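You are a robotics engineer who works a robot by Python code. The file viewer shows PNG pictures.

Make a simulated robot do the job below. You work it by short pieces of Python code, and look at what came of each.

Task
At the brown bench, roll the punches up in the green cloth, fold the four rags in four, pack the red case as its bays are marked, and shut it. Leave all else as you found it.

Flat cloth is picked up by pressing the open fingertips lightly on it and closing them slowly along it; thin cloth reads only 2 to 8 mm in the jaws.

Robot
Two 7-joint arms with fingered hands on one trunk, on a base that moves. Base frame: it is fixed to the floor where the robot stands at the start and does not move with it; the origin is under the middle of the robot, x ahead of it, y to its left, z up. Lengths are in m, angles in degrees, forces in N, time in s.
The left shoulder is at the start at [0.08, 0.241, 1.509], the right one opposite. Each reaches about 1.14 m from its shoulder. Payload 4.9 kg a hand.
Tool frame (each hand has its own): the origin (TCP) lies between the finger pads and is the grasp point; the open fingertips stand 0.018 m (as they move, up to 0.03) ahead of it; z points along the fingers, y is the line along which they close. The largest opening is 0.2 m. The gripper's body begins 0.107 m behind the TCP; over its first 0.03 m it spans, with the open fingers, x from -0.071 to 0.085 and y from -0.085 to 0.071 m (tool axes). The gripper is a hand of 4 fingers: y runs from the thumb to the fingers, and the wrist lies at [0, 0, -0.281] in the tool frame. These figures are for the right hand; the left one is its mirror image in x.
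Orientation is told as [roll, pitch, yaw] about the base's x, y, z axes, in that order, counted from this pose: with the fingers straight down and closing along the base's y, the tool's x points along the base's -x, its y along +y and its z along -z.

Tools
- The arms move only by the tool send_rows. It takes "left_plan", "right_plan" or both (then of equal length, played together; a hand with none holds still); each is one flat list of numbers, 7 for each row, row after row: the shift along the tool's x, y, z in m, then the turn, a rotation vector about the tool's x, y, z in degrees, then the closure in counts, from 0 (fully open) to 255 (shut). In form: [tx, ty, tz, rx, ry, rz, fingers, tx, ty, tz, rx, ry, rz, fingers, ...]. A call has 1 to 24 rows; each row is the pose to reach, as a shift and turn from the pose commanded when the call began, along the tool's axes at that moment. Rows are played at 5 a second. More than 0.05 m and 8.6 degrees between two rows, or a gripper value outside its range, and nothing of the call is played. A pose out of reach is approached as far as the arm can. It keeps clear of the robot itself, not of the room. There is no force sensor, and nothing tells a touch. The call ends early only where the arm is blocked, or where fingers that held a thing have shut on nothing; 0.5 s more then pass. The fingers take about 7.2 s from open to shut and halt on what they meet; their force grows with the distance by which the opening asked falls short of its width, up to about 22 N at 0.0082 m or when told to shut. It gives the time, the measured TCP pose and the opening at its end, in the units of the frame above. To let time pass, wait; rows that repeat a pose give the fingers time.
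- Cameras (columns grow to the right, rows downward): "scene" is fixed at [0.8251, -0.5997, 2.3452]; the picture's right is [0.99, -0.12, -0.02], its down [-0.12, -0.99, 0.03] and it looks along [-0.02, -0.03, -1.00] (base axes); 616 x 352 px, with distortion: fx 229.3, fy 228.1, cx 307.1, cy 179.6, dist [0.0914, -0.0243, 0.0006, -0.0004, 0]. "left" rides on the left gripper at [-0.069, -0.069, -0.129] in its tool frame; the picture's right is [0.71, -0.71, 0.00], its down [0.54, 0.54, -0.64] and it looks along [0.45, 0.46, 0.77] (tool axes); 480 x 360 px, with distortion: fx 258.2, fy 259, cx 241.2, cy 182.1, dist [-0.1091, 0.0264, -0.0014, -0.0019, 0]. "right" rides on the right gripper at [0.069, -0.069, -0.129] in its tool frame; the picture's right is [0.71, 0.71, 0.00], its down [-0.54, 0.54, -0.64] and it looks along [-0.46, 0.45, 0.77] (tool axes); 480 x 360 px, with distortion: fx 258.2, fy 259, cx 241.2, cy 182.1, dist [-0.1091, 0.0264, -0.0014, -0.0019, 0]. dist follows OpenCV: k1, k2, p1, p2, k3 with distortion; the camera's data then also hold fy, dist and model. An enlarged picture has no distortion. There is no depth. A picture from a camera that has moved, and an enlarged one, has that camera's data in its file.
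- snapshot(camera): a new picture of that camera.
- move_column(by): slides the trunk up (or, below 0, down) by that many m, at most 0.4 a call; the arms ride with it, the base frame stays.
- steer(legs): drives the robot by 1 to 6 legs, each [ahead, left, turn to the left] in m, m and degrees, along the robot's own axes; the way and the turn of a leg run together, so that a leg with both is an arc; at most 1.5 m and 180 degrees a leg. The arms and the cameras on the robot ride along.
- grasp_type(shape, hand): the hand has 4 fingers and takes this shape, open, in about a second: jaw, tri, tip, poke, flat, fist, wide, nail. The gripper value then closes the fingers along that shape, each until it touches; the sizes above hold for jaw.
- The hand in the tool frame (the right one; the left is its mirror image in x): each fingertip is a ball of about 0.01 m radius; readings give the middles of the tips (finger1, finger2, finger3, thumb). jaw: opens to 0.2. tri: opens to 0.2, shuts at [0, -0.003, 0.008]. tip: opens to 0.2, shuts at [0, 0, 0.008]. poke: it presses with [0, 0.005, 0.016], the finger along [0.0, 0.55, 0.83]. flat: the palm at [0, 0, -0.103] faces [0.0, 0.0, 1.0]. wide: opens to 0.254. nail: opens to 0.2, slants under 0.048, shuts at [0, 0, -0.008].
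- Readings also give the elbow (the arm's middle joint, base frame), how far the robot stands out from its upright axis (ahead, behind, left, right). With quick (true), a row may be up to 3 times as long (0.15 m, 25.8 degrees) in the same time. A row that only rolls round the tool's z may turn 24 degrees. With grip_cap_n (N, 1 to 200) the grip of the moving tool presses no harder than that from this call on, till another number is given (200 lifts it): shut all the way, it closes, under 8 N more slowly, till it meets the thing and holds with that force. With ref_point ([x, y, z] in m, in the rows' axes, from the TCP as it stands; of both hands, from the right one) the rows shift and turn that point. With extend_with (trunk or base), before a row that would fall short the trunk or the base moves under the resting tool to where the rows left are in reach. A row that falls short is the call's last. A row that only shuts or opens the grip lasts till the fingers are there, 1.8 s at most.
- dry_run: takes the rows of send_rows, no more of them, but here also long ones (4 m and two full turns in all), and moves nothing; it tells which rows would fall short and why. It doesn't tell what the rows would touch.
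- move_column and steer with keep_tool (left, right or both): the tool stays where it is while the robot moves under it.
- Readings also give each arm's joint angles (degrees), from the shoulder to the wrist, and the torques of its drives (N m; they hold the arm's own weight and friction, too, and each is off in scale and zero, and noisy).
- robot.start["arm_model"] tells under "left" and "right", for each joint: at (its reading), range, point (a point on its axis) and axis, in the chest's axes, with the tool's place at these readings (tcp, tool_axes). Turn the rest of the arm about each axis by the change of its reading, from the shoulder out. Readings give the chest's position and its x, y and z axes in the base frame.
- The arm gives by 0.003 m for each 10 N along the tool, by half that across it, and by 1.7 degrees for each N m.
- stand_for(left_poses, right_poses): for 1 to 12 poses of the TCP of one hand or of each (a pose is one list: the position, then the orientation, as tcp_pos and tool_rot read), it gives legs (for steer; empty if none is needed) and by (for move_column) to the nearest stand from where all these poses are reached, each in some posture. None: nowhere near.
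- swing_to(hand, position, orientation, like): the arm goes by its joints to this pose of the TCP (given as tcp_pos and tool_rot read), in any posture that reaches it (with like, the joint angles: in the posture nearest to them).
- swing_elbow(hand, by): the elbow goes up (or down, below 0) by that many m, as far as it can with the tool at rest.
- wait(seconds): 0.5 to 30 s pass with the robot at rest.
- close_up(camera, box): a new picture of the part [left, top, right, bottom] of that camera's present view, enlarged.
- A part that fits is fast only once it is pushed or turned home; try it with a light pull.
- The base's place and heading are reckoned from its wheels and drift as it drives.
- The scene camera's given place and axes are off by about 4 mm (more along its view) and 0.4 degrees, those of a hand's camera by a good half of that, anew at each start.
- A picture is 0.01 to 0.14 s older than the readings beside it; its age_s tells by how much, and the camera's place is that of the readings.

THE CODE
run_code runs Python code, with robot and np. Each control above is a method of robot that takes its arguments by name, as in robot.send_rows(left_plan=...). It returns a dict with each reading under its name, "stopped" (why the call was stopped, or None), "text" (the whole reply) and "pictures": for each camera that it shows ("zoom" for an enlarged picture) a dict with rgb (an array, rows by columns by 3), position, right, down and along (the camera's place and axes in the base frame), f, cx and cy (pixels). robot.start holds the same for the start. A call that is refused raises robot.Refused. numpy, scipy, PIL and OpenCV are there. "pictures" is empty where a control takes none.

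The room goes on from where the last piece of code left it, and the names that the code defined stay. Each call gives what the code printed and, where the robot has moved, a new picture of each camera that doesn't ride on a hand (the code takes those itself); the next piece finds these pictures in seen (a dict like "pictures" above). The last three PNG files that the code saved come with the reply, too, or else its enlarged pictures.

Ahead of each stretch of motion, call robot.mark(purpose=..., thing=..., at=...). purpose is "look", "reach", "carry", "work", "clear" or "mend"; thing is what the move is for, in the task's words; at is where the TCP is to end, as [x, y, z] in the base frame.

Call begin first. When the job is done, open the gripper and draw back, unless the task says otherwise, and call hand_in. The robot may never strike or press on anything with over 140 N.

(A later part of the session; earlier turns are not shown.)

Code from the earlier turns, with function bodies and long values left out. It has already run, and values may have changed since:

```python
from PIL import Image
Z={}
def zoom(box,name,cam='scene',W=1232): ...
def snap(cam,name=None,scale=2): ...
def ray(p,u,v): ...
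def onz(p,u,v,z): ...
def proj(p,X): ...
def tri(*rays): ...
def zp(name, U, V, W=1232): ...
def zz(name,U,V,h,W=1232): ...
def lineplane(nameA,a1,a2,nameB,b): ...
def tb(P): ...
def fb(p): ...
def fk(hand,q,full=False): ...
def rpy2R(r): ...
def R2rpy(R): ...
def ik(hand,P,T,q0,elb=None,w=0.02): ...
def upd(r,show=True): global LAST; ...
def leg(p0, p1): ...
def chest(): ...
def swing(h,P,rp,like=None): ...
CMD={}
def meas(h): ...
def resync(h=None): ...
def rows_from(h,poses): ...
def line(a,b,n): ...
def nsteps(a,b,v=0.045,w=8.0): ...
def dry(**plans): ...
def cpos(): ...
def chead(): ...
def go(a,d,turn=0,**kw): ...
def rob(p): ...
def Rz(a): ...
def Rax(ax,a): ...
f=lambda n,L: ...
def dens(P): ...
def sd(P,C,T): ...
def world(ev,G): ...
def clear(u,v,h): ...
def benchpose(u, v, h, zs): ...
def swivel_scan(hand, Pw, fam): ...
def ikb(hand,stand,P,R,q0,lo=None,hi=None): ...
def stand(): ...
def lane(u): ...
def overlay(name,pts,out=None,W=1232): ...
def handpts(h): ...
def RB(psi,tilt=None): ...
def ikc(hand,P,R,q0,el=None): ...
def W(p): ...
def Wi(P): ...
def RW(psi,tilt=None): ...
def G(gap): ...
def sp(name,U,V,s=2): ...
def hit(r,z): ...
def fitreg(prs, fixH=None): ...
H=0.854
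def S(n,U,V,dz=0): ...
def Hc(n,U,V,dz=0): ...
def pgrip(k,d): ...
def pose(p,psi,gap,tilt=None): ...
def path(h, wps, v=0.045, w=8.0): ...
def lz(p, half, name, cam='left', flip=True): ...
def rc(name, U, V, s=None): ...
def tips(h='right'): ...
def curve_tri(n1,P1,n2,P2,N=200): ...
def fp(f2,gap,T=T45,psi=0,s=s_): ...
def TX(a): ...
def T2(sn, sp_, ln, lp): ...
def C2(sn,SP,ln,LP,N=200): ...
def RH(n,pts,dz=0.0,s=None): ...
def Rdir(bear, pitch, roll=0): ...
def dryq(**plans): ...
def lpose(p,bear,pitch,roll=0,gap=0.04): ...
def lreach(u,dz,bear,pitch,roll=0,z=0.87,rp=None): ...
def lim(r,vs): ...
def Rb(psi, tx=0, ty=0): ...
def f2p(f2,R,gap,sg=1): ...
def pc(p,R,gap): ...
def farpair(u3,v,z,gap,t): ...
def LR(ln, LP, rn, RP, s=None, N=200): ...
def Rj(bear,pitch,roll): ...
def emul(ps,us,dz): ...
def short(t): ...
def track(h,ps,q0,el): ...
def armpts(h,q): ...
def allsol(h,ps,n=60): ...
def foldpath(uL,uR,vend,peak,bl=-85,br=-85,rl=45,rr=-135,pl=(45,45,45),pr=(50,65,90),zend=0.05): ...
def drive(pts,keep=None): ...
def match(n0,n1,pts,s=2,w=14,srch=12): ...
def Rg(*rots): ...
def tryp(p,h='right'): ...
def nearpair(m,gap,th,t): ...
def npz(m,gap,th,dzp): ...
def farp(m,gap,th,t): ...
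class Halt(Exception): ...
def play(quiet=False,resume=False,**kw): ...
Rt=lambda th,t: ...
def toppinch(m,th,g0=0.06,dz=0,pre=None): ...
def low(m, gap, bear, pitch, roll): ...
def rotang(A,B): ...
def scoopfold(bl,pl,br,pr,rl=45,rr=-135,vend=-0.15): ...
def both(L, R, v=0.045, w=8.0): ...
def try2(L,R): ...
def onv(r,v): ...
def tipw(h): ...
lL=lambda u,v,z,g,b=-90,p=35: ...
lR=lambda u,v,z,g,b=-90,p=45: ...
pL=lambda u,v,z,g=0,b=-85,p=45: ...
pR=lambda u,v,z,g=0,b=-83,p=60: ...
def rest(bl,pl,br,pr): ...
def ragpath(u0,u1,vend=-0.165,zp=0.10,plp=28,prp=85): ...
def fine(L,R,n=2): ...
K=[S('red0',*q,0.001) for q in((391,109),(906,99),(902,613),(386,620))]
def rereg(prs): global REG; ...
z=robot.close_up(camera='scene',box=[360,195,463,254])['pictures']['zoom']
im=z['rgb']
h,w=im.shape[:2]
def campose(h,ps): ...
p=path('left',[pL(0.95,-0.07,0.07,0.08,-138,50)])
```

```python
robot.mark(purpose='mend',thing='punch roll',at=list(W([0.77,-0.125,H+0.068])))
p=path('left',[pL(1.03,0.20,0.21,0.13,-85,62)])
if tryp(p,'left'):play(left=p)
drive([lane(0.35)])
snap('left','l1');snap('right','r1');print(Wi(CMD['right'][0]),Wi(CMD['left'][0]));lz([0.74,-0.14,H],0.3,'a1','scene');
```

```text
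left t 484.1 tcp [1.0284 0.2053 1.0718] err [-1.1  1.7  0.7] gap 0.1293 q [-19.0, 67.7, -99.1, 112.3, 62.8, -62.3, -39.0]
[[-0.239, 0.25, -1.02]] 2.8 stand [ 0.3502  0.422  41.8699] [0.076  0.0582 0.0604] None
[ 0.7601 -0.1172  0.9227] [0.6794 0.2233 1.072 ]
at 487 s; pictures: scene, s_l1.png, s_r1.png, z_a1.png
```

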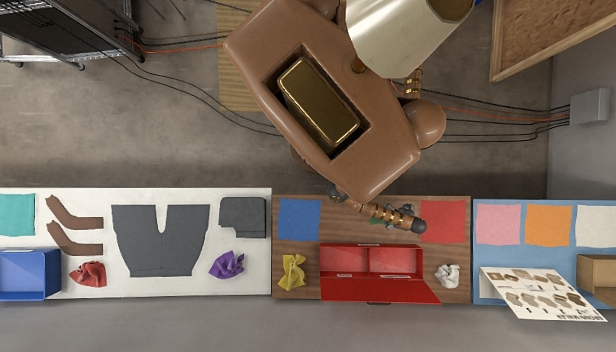

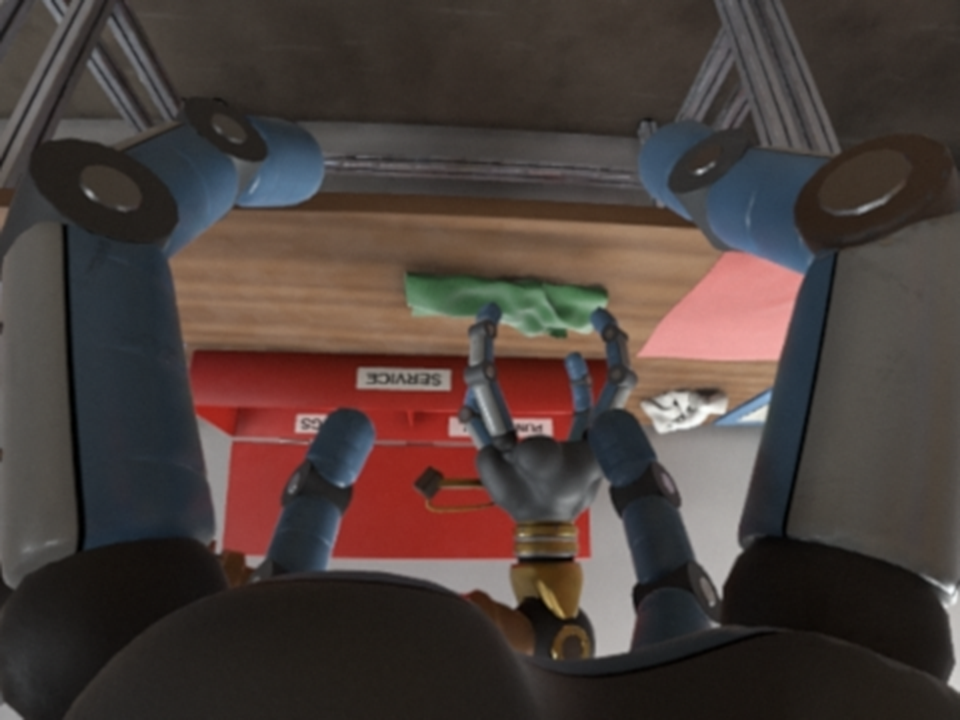

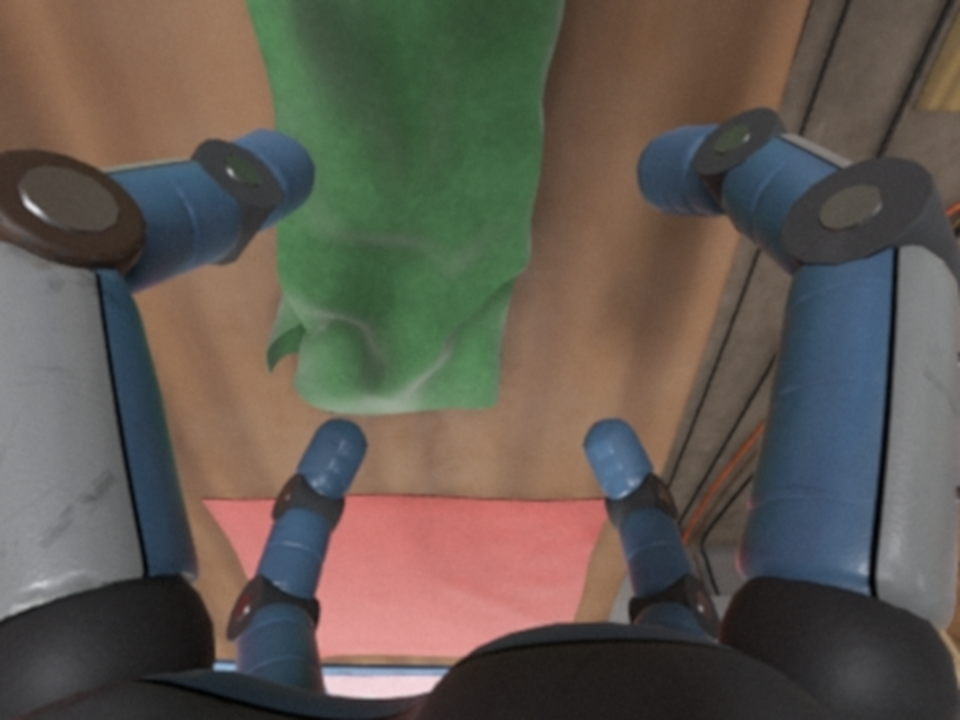

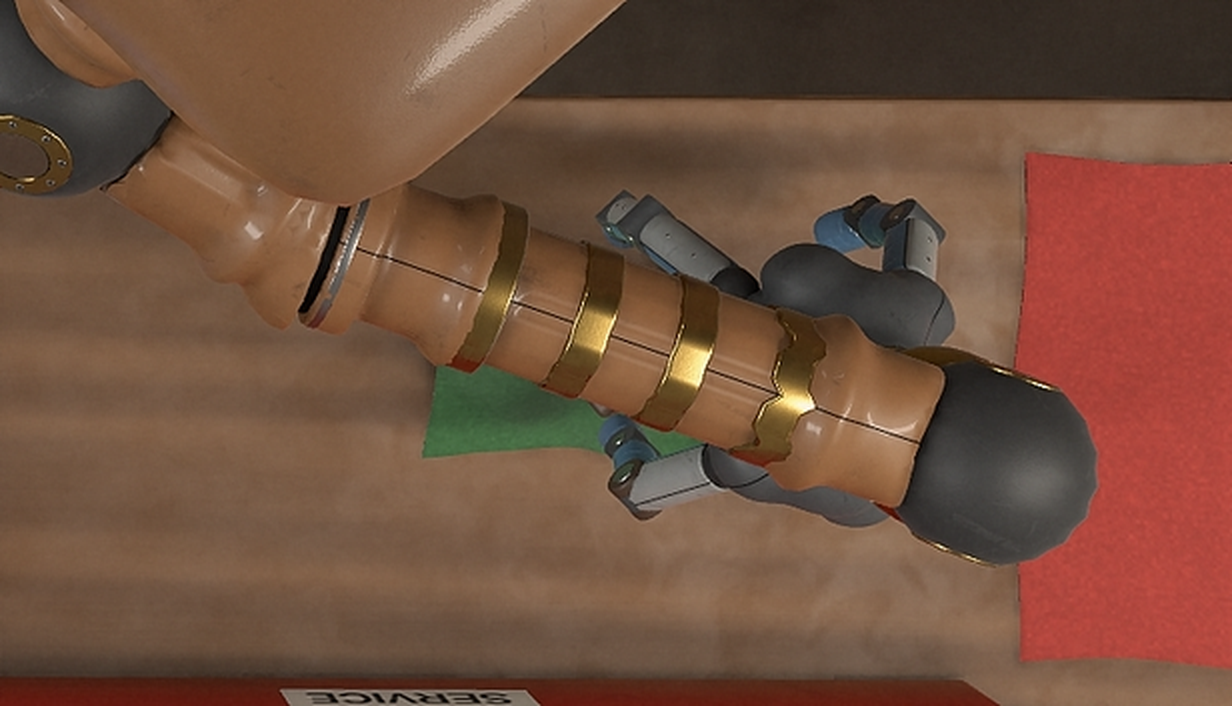

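```python
gc=S('a1',424,457,0.003);print(gc)
rereg([(rc('r1',203,498,2),K[3]),(sp('l1',722,252,2),K[0]),(sp('l1',637,356,2),K[3]),(sp('l1',412,315,2),gc),(rc('r1',272,372,2),np.array([0.8257,-0.2165,H+0.012]))])
print(Wi(CMD['right'][0]),Wi(hit(sp('l1',480,218,2),H)),Wi(hit(sp('l1',690,227,2),H)))
robot.mark(purpose='mend',thing='green cloth: open the outer flap',at=list(W([0.658,-0.172,0.864])))
m=[0.659,-0.180]
p=path('right',[(farp([0.69,-0.178,H+0.06],0.07,3,14),10)]+toppinch(m,4,0.056))
if tryp(p): play(right=p,resume=True,grip_cap_n=14)
p=path('right',[(pc([0.658,-0.168,0.876],Rt(3,2),0),2),(pc([0.657,-0.155,0.905],Rt(2,-2),0),2)])
play(right=p)
lz([0.72,-0.13,H+0.01],0.16,'a2','left'); snap('right','a3');
```

```text
[ 0.6273 -0.1935  0.857 ]
[0.0169 0.0007 0.335 ] [0.6 1.6 1.1 2.1 0.7]
[ 0.7676 -0.1154  0.9227] [0.6994 0.0019 0.854 ] [0.8915 0.0051 0.854 ]
right t 494.1 tcp [ 0.6594 -0.1738  0.8654] err [ 0.8 -0.1  1.5] gap 0.0279 q [4.2, -47.8, 75.0, 101.0, 49.0, -89.1, -83.7]
right t 495.6 tcp [ 0.6578 -0.1552  0.9128] err [ 0.7 -0.6 -0.2] gap 0.0225 q [10.1, -49.2, 72.0, 113.1, 44.4, -91.3, -76.7]
at 496 s; pictures: scene, z_a2.png, s_a3.png
```

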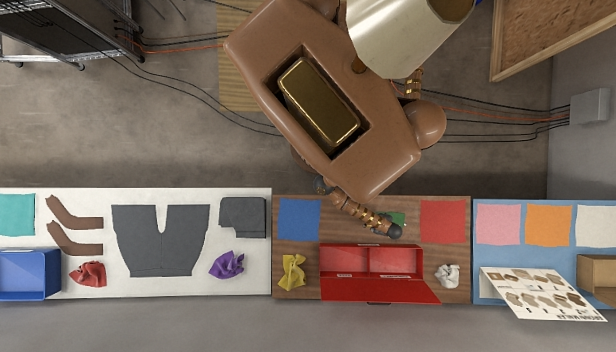

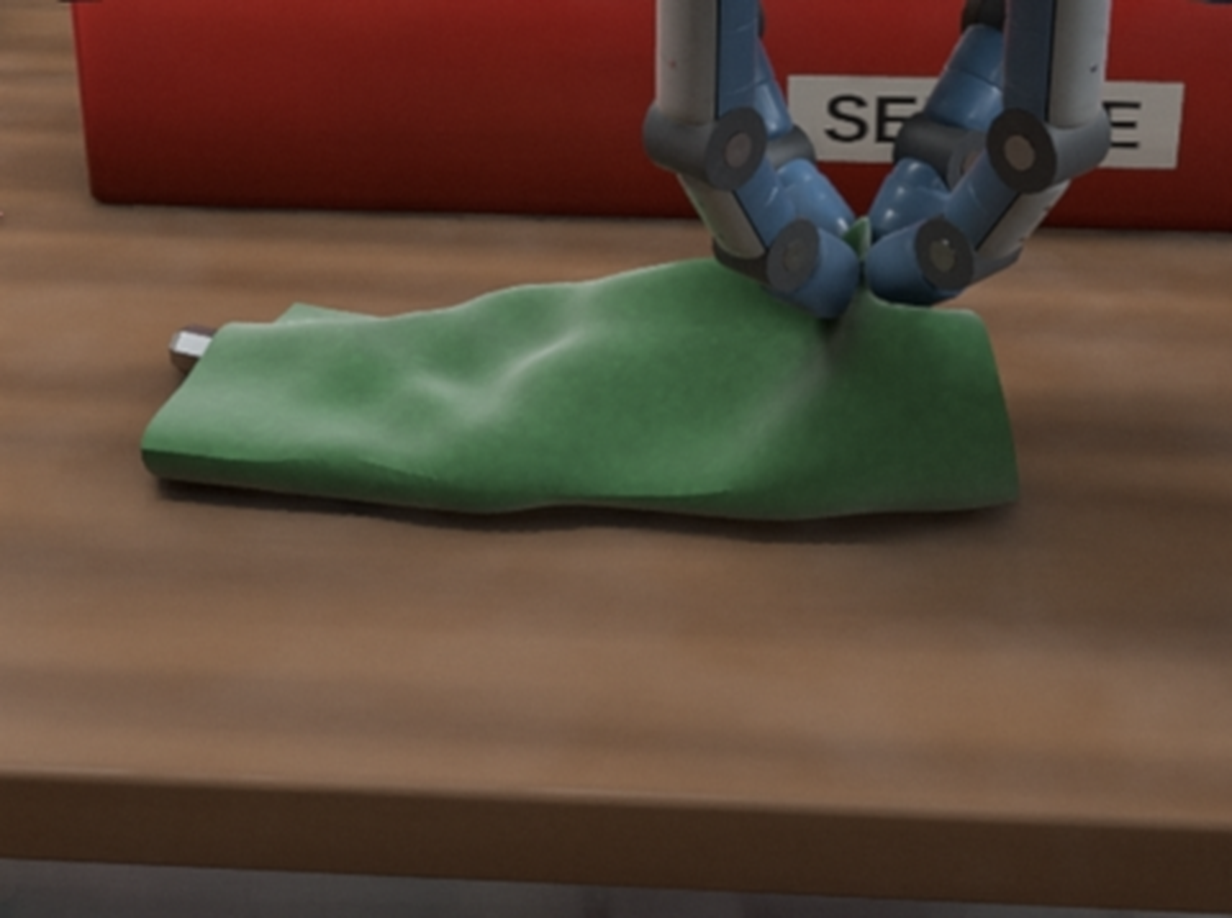

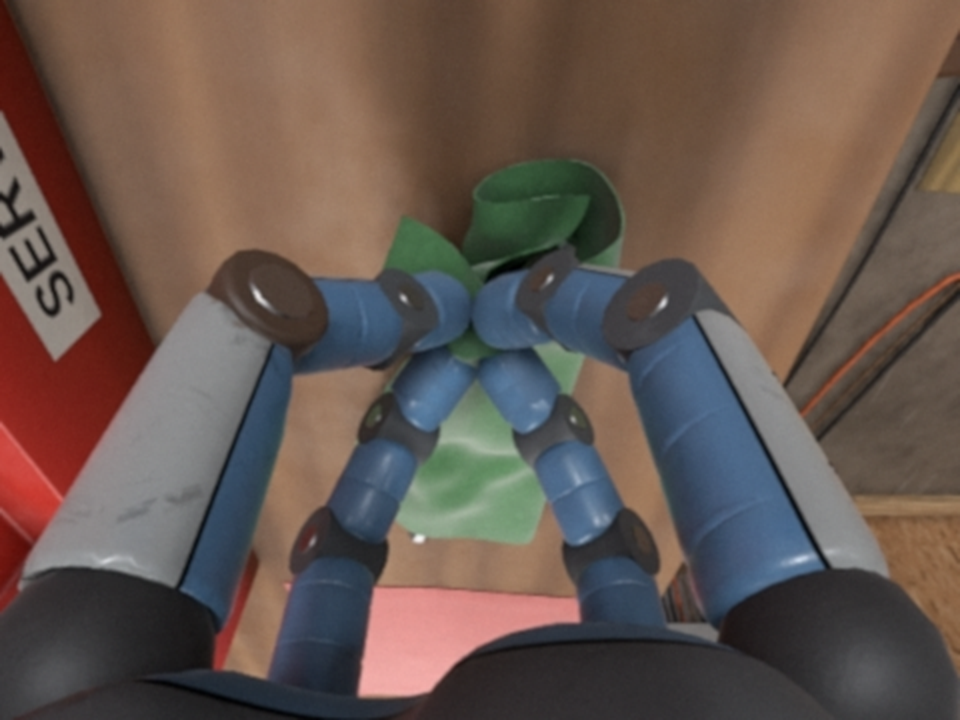

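```python
p=path('right',[(pc([0.654,-0.115,H+0.088],Rt(0,-8),0),3),(pc([0.650,-0.07,H+0.094],Rt(0,-14),0),3),(pc([0.647,-0.025,H+0.066],Rt(0,-18),0),3),(pc([0.646,0.002,H+0.03],Rt(0,-18),0),3)])
if tryp(p):play(right=p)
lz([0.74,-0.09,H+0.01],0.17,'a2','left'); snap('right','a3');lz([0.74,-0.1,H],0.2,'a1','scene');
```

```text
right t 499.0 tcp [0.6467 0.0043 0.8915] err [ 0.7 -0.3 -0.1] gap 0.0186 q [12.9, -63.0, 35.4, 134.5, 13.7, -80.3, -37.7]
at 499 s; pictures: scene, z_a2.png, s_a3.png, z_a1.png
```

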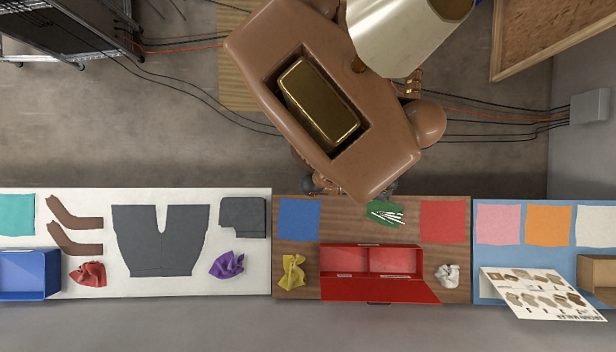

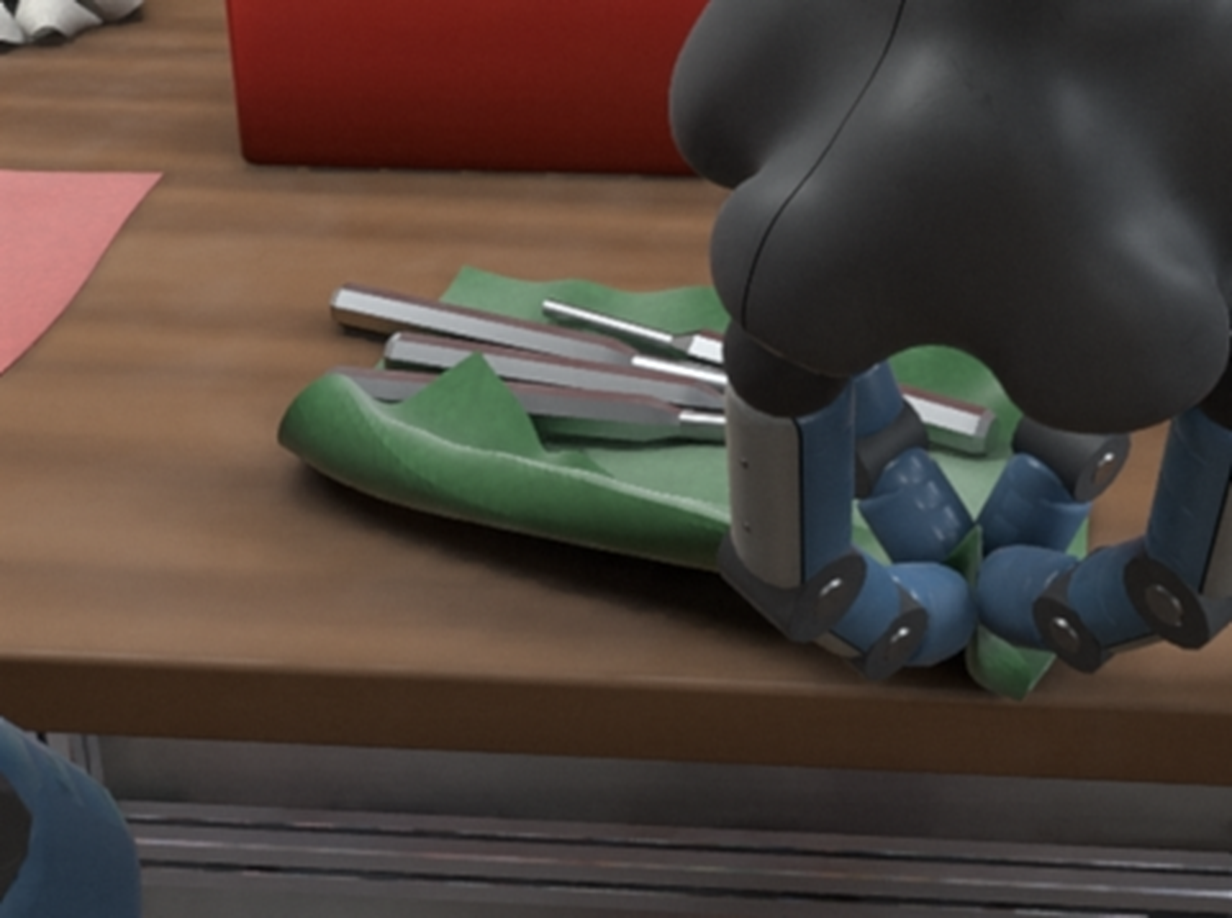

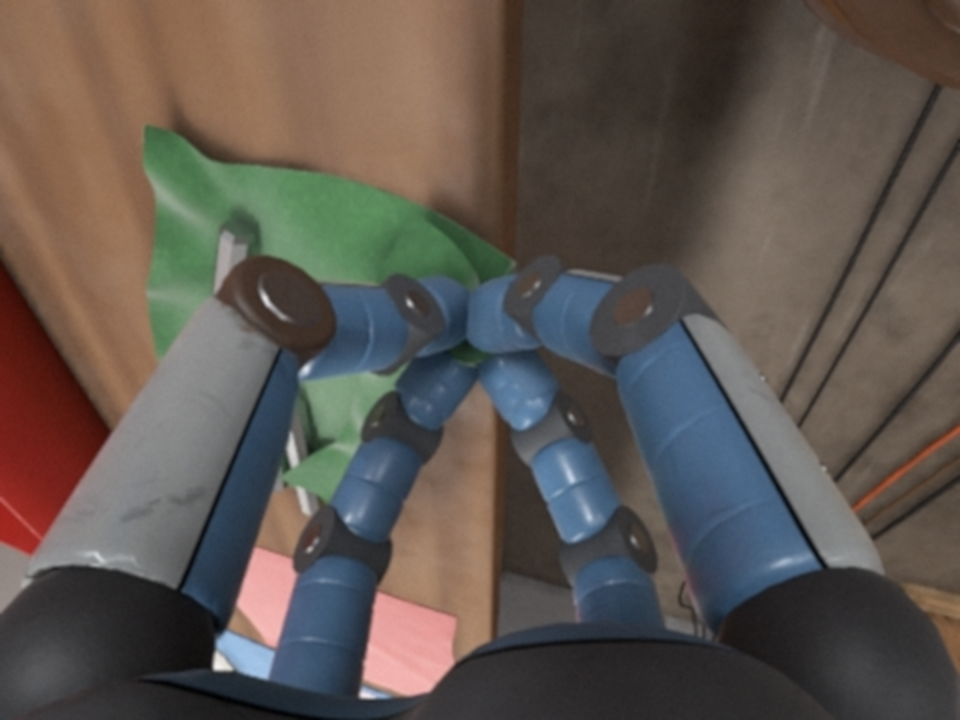

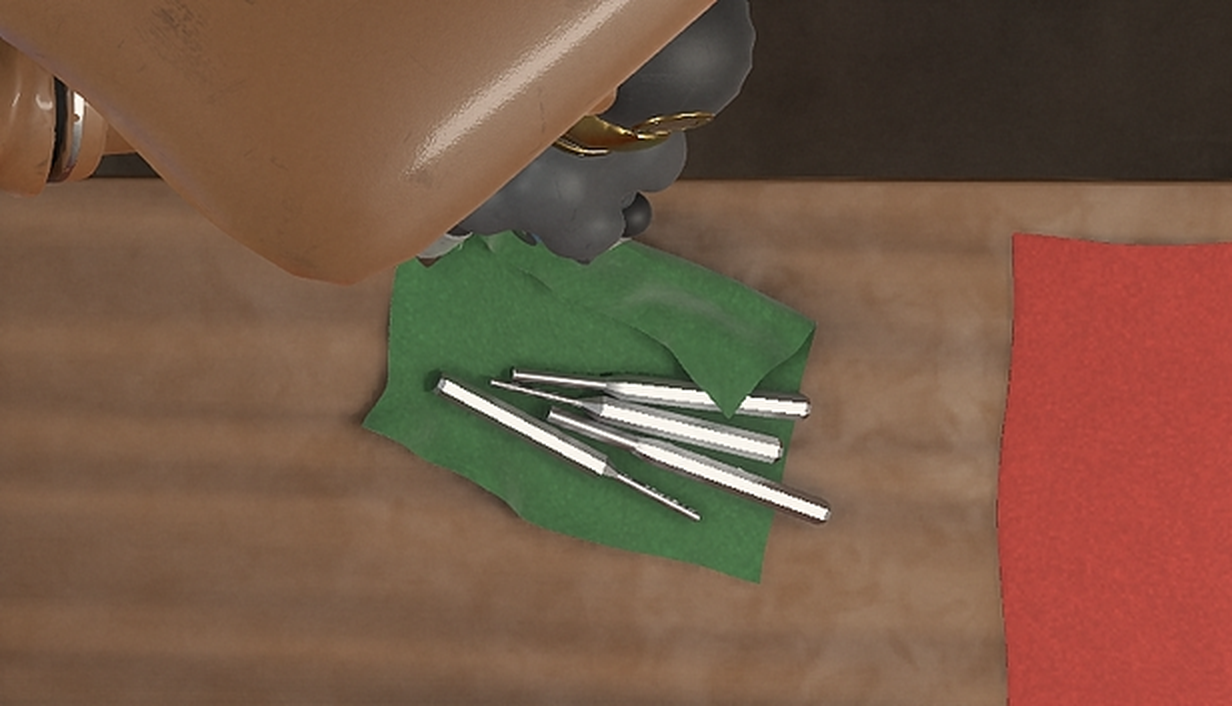

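```python
RH('a3',[(148,125,0.012),(215,160,0.003),(330,172,0.003),(430,210,0.003),(515,262,0.01),(147,290,0.003),(235,228,0.008)],s=2)
for q in((362,428),(388,385),(398,262),(520,517),(760,582),(815,325),(730,417),(440,383),(700,518),(512,374),(810,407),(492,382),(783,449),(549,412),(830,514)):print(q,S('a1',*q,0.006)[:2].round(3))
z=robot.close_up(camera='right',box=[50,40,290,220])['pictures']['zoom'];Z['r2']=z;Image.fromarray(z['rgb']).resize((1232,924),Image.LANCZOS).save('z_r2.png')
z=robot.close_up(camera='scene',box=[350,185,453,244])['pictures']['zoom'];Z['a5']=z
im=z['rgb'];h,w=im.shape[:2];Image.fromarray(im[int(h*0.2):int(h*0.8),int(w*0.1):int(w*0.6)]).resize((1232,845),Image.LANCZOS).save('z_a1c.png')
```

```text
(148, 125, 0.012) [ 0.5941 -0.133 ]
(215, 160, 0.003) [ 0.609  -0.1145]
(330, 172, 0.003) [ 0.6098 -0.0629]
(430, 210, 0.003) [ 0.6197 -0.0251]
(515, 262, 0.01) [0.631  0.0076]
(147, 290, 0.003) [ 0.6803 -0.1877]
(235, 228, 0.008) [ 0.6347 -0.1097]
(362, 428) [ 0.594 -0.136]
(388, 385) [ 0.608 -0.112]
(398, 262) [ 0.613 -0.046]
(520, 517) [ 0.68  -0.184]
(760, 582) [ 0.81  -0.219]
(815, 325) [ 0.837 -0.079]
(730, 417) [ 0.792 -0.129]
(440, 383) [ 0.636 -0.111]
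(700, 518) [ 0.777 -0.184]
(512, 374) [ 0.675 -0.106]
(810, 407) [ 0.835 -0.123]
(492, 382) [ 0.664 -0.111]
(783, 449) [ 0.821 -0.146]
(549, 412) [ 0.695 -0.127]
(830, 514) [ 0.847 -0.182]
at 499 s; pictures: z_r2.png, z_a1c.png
```

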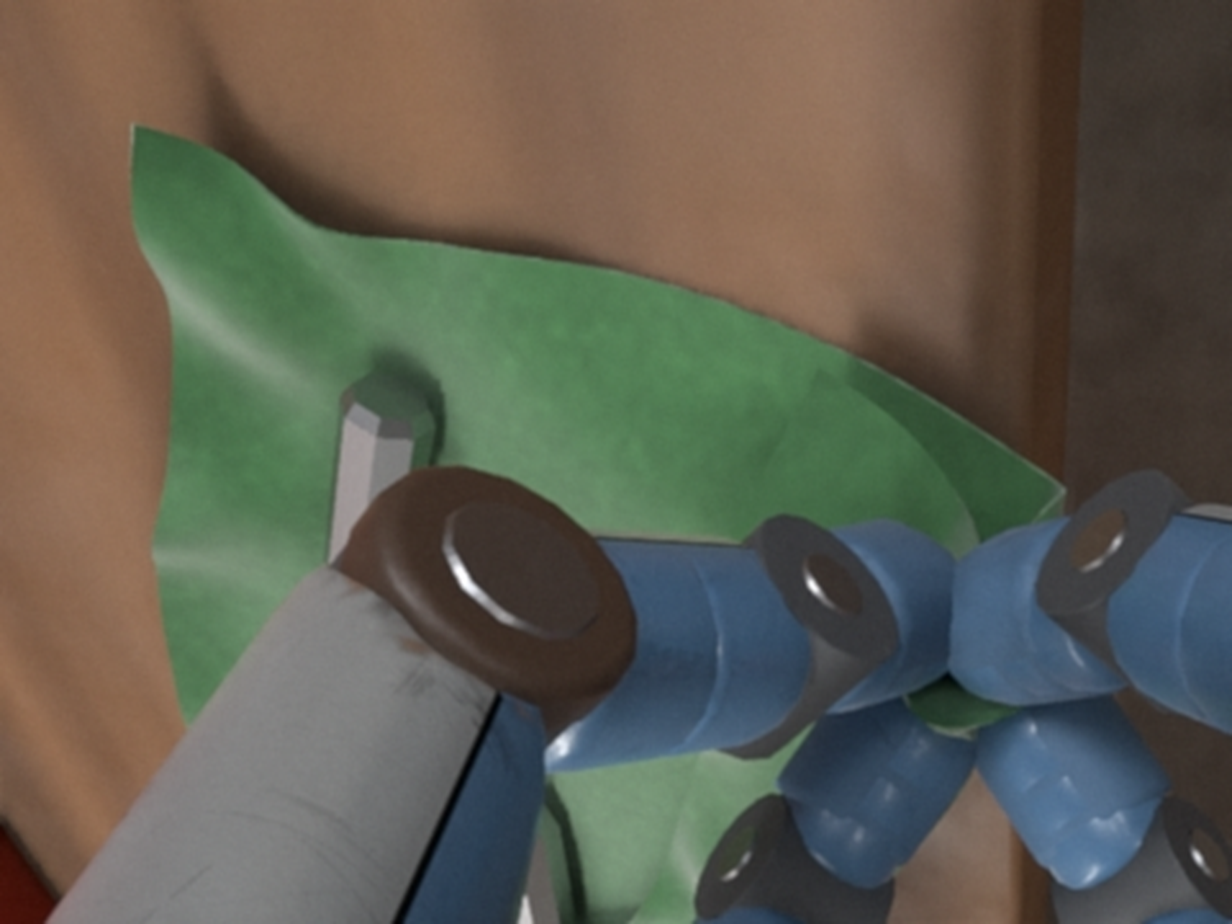

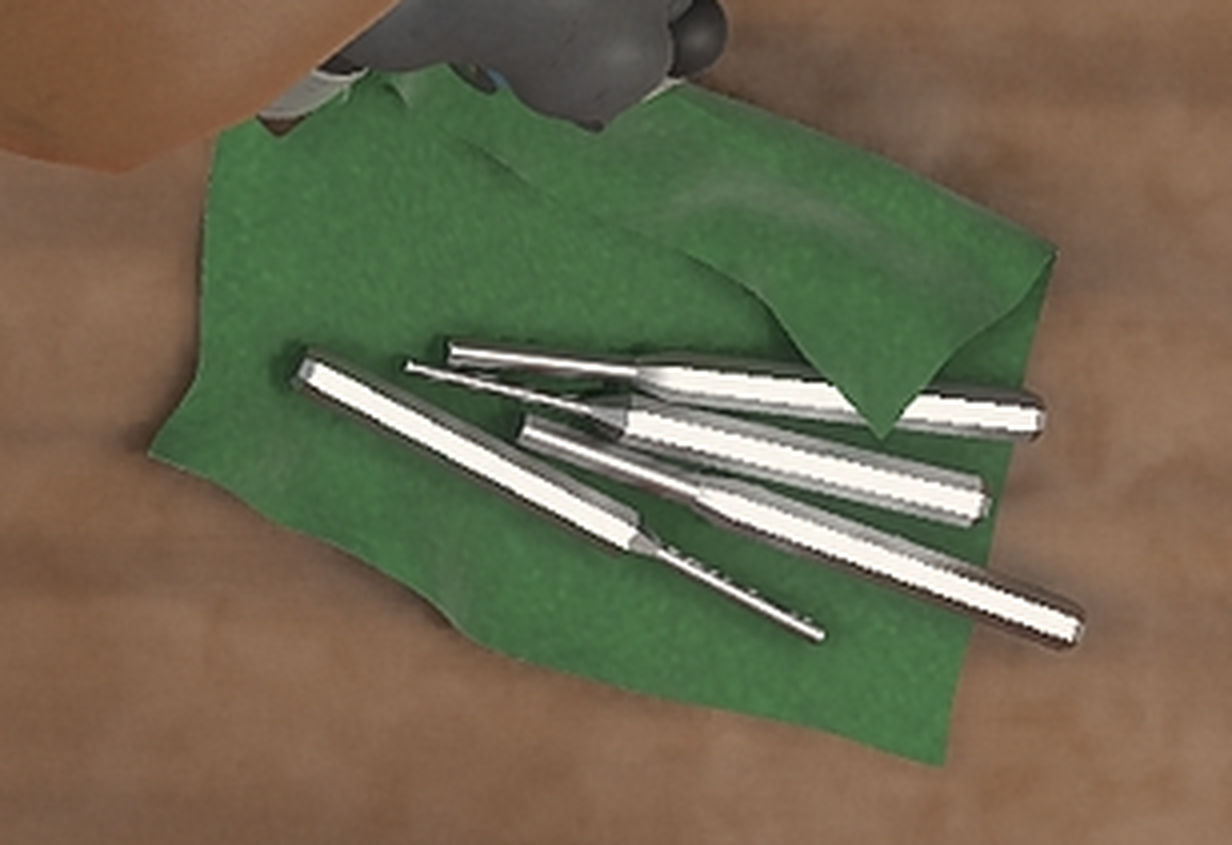

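```python
robot.mark(purpose='mend',thing='green cloth: lay the outer flap open',at=list(W([0.79,-0.08,H+0.09])))
p=path('right',[(farp([0.646,-0.002,H+0.024],0.012,0,-18),3),(farp([0.646,0.012,H+0.020],0.034,0,-18),4),(farp([0.648,0.04,H+0.022],0.05,0,-15),3),(farp([0.68,0.03,H+0.08],0.06,0,-10),3),(farp([0.78,-0.09,H+0.09],0.06,-10,0),5)])
if tryp(p): play(right=p,resume=True)
lz([0.73,-0.09,H+0.01],0.17,'a2','left'); snap('right','a3');lz([0.74,-0.1,H],0.2,'a1','scene');
```

```text
['right hand would fall short: row 9, 10 (row 9: the arm would meet the other arm; short by 0.004 m and 0.0 degrees; another posture of the arm reaches '] right hand would fall short: row 9, 10 (row 9: the arm would meet the other arm; short by 0.004 m and 0.0 degrees; another posture of the arm reaches the last pose; with extend_with the robot looks for a place from which the rows are in reach)
at 499 s; pictures: scene, z_a2.png, s_a3.png, z_a1.png
```

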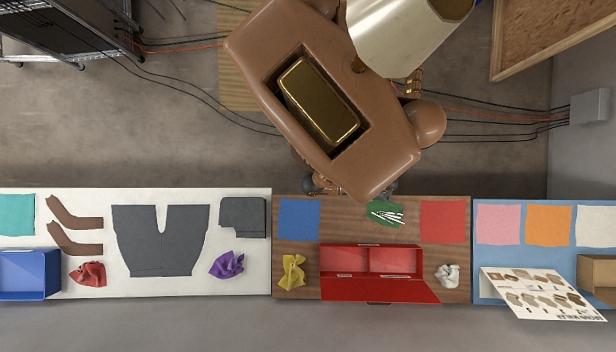

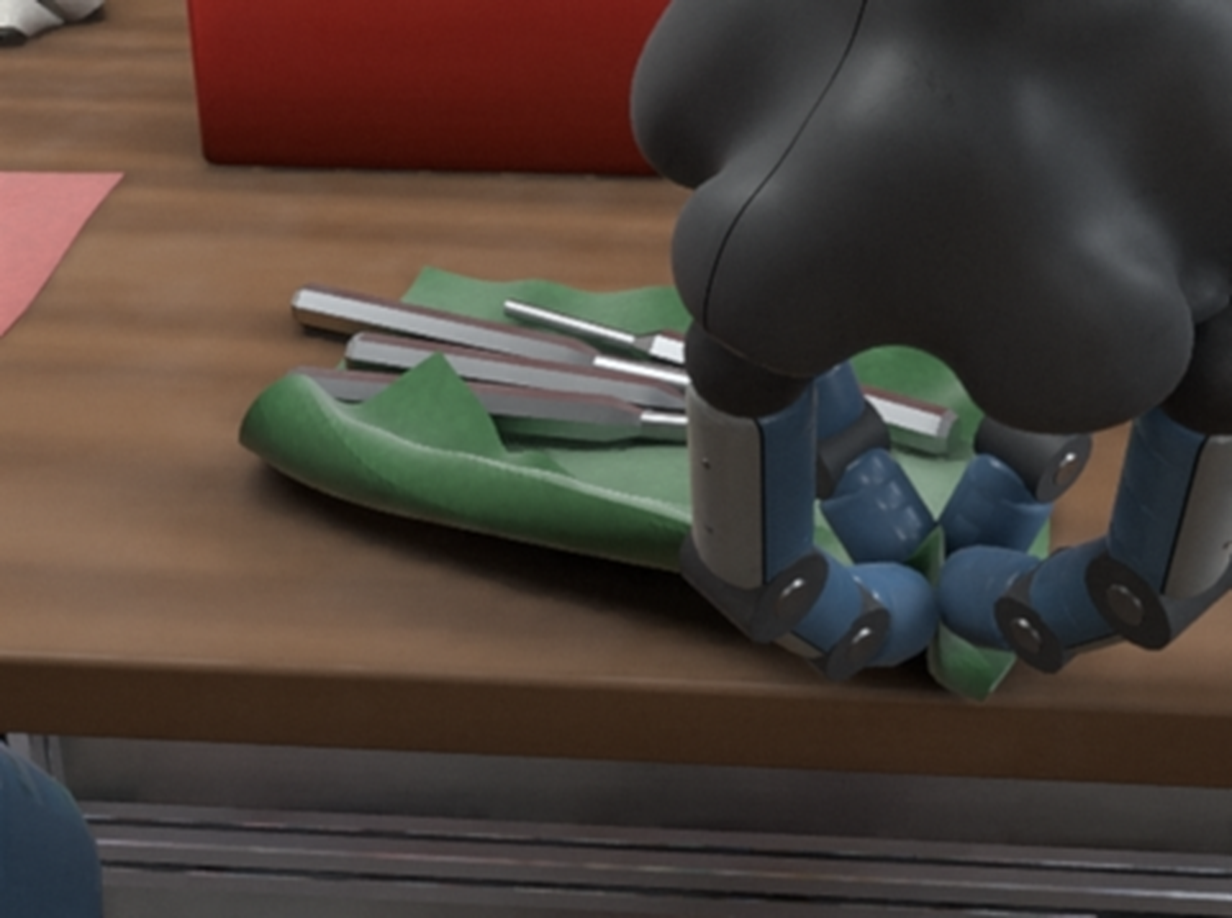

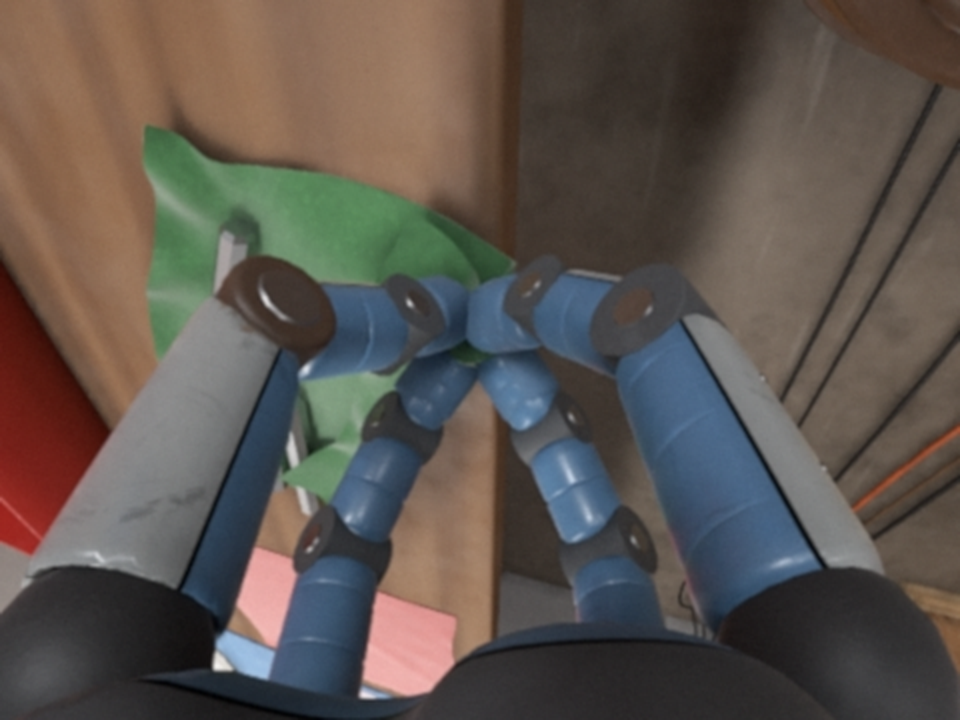

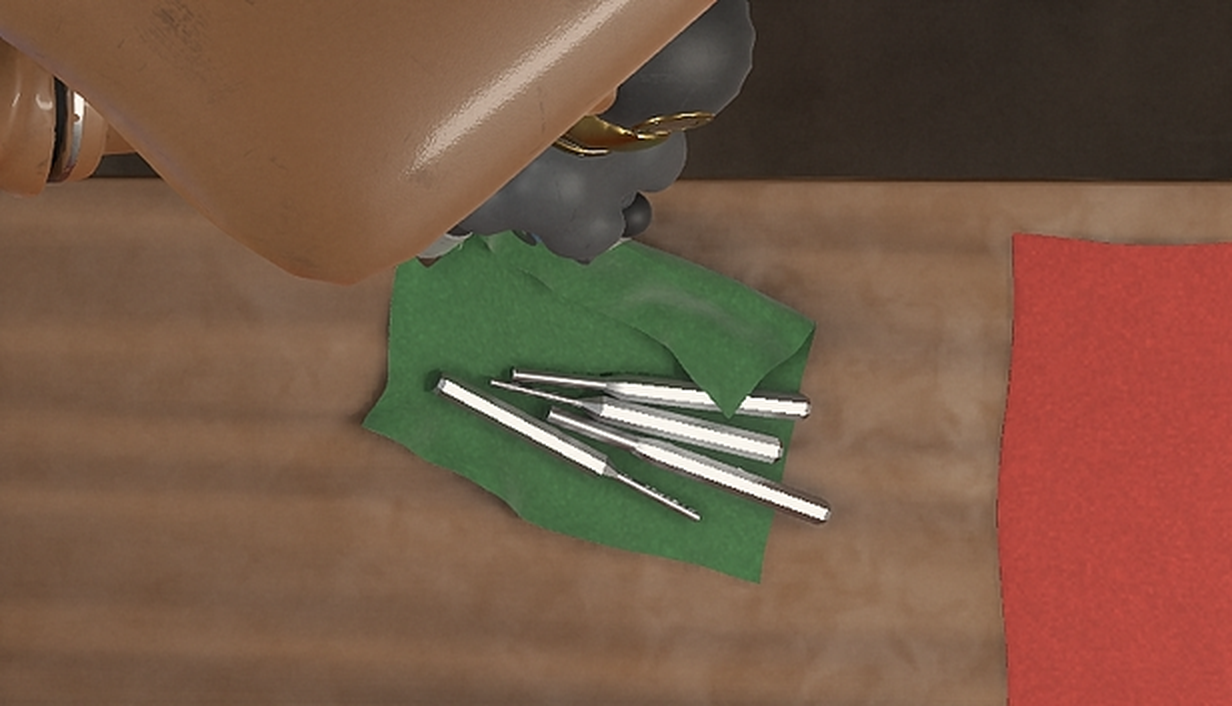

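```python
Rr=[(farp([0.646,-0.002,H+0.024],0.012,0,-15),3),(farp([0.646,0.012,H+0.020],0.034,0,-10),4),(farp([0.648,0.04,H+0.022],0.05,0,-6),3),(farp([0.68,0.03,H+0.08],0.06,0,-4),3),(farp([0.78,-0.09,H+0.09],0.06,-10,0),5)]
l=pL(0.71,0.31,0.25,0.14,-88,64)
L,R=both([l]*5,Rr)
if try2(L,R): play(left=L,right=R,resume=True)
lz([0.73,-0.09,H+0.01],0.17,'a2','left'); snap('right','a3');lz([0.74,-0.1,H],0.2,'a1','scene');
```

```text
left t 503.7 tcp [0.7113 0.3119 1.1101] err [ 1.3 -1.8 -1.1] gap 0.1386 q [-9.2, 72.8, -98.1, 116.9, 72.1, -64.7, -47.4]
right t 503.7 tcp [ 0.7859 -0.0621  0.9511] err [ 1.1  0.3 -0.9] gap 0.0603 q [-6.0, -49.3, 71.5, 121.2, 46.5, -97.5, -42.3]
at 504 s; pictures: scene, z_a2.png, s_a3.png, z_a1.png
```

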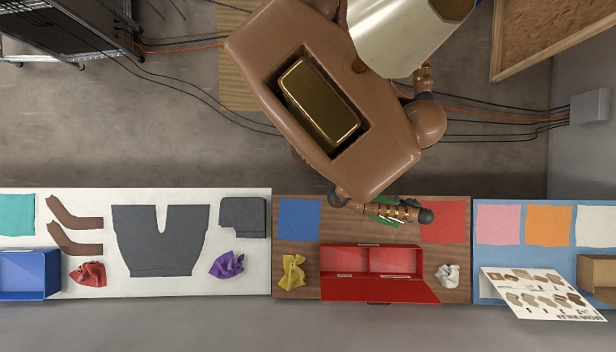

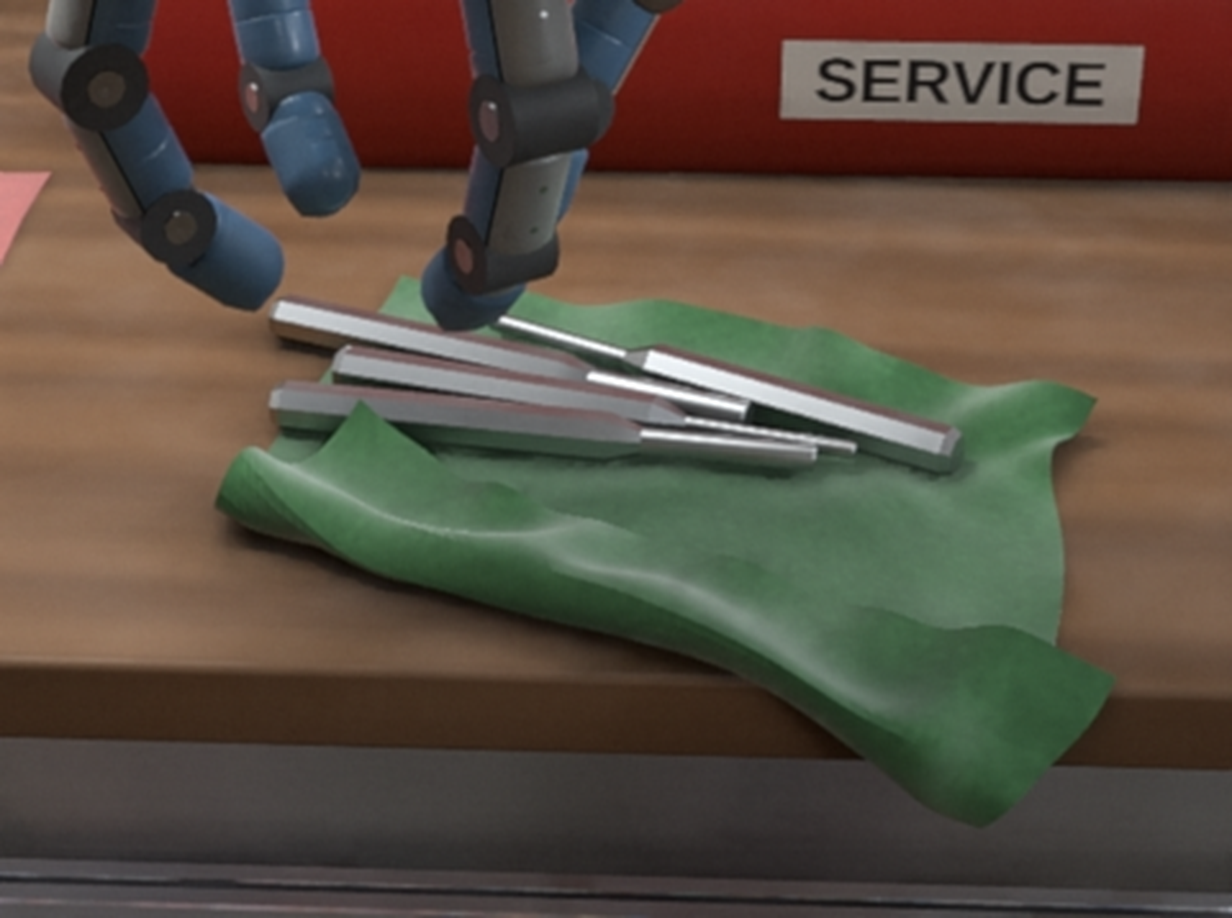

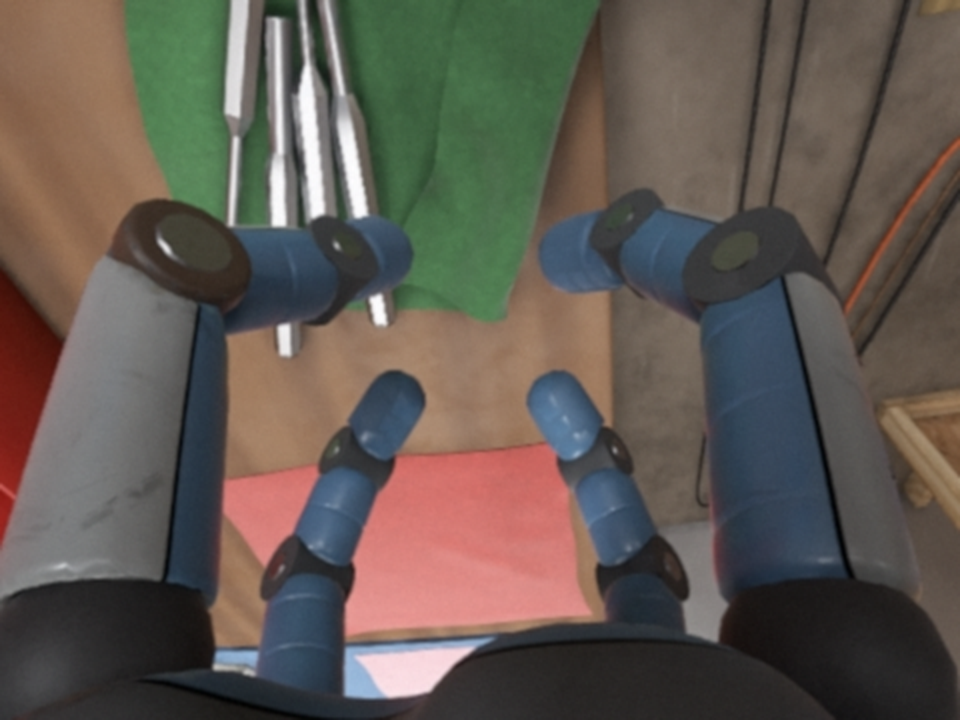

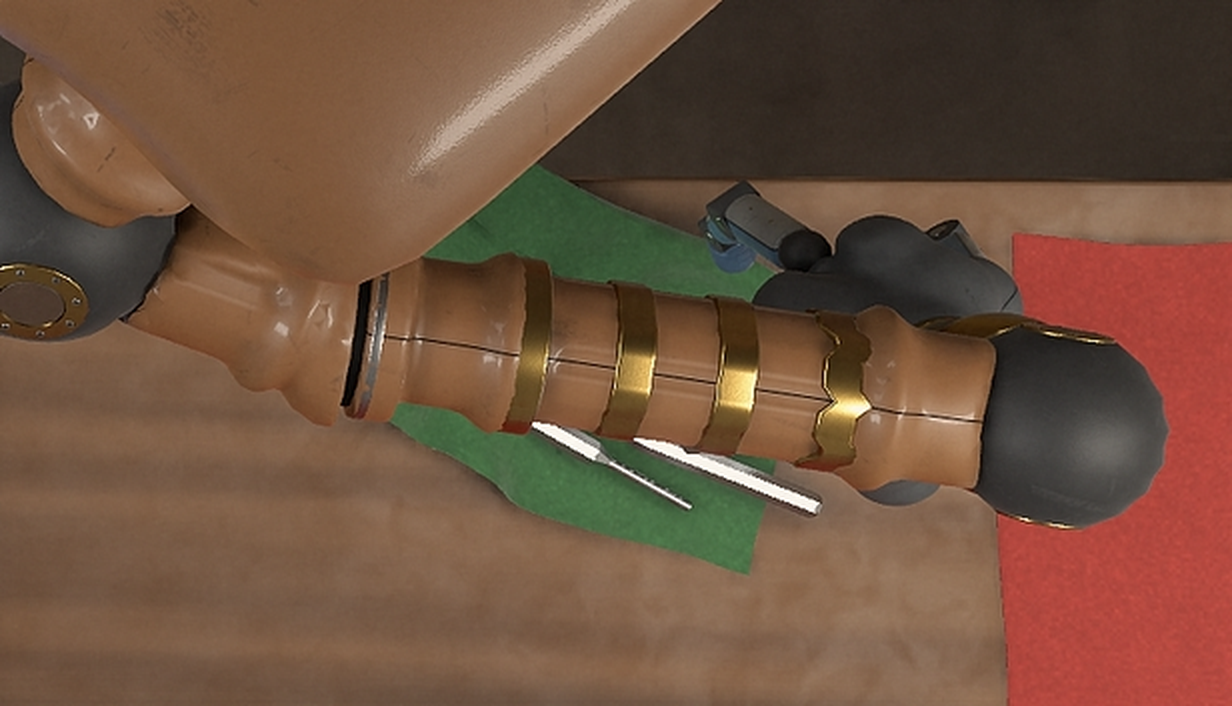

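```python
RH('a3',[(465,5,0.005),(440,120,0.005),(432,175,0.006),(408,222,0.012),(597,5,0.01),(560,110,0.01),(530,220,0.01),(503,320,0.01),(450,310,0.02),(382,323,0.008),(288,355,0.008),(345,100,0.008),(278,20,0.008)],s=2)
for z_ in(0.015,0.025,0.035):print(Wi(zz('a2',362,402,H+z_)))
print(Wi(zz('a2',1112,680,H+0.003)),Wi(zz('a2',1096,398,H+0.012)),Wi(zz('a2',402,277,H+0.003)))
```

```text
(465, 5, 0.005) [ 0.7016 -0.0528]
(440, 120, 0.005) [ 0.7397 -0.0708]
(432, 175, 0.006) [ 0.7611 -0.0792]
(408, 222, 0.012) [ 0.7776 -0.0935]
(597, 5, 0.01) [ 0.7089 -0.0062]
(560, 110, 0.01) [ 0.7429 -0.0229]
(530, 220, 0.01) [ 0.7871 -0.0404]
(503, 320, 0.01) [ 0.8384 -0.0605]
(450, 310, 0.02) [ 0.8212 -0.0837]
(382, 323, 0.008) [ 0.8305 -0.1223]
(288, 355, 0.008) [ 0.8417 -0.1798]
(345, 100, 0.008) [ 0.7245 -0.1056]
(278, 20, 0.008) [ 0.6927 -0.1209]
[ 0.8018 -0.1056  0.869 ]
[ 0.7988 -0.0878  0.879 ]
[ 0.7957 -0.0699  0.889 ]
[0.6044 0.0024 0.857 ] [ 0.59   -0.1223  0.866 ] [ 0.8045 -0.2121  0.857 ]
at 504 s; pictures: none, as the robot has not moved
```

```python
robot.mark(purpose='mend',thing='green cloth: stroke the near strip open',at=list(W([0.80,0.0,0.88])))
f=lambda u,v,z,th=-22:farp([u,v,z],0.062,th,14)
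p=path('right',[(f(0.766,-0.071,0.885),3),(f(0.766,-0.070,0.8635),3),(f(0.785,-0.018,0.8635,-18),10),(f(0.792,0.0,0.875,-16),2),(f(0.795,0.01,0.92,-14),2)])
if tryp(p): play(right=p,resume=True)
lz([0.73,-0.09,H+0.01],0.17,'a2','left'); snap('right','a3');lz([0.74,-0.1,H],0.2,'a1','scene');
```

```text
right t 508.1 tcp [0.8019 0.0351 0.9343] err [ 0.7 -0.1 -0.4] gap 0.0621 q [-0.7, -42.7, 67.2, 122.2, 53.4, -98.5, -38.9]
at 508 s; pictures: scene, z_a2.png, s_a3.png, z_a1.png
```

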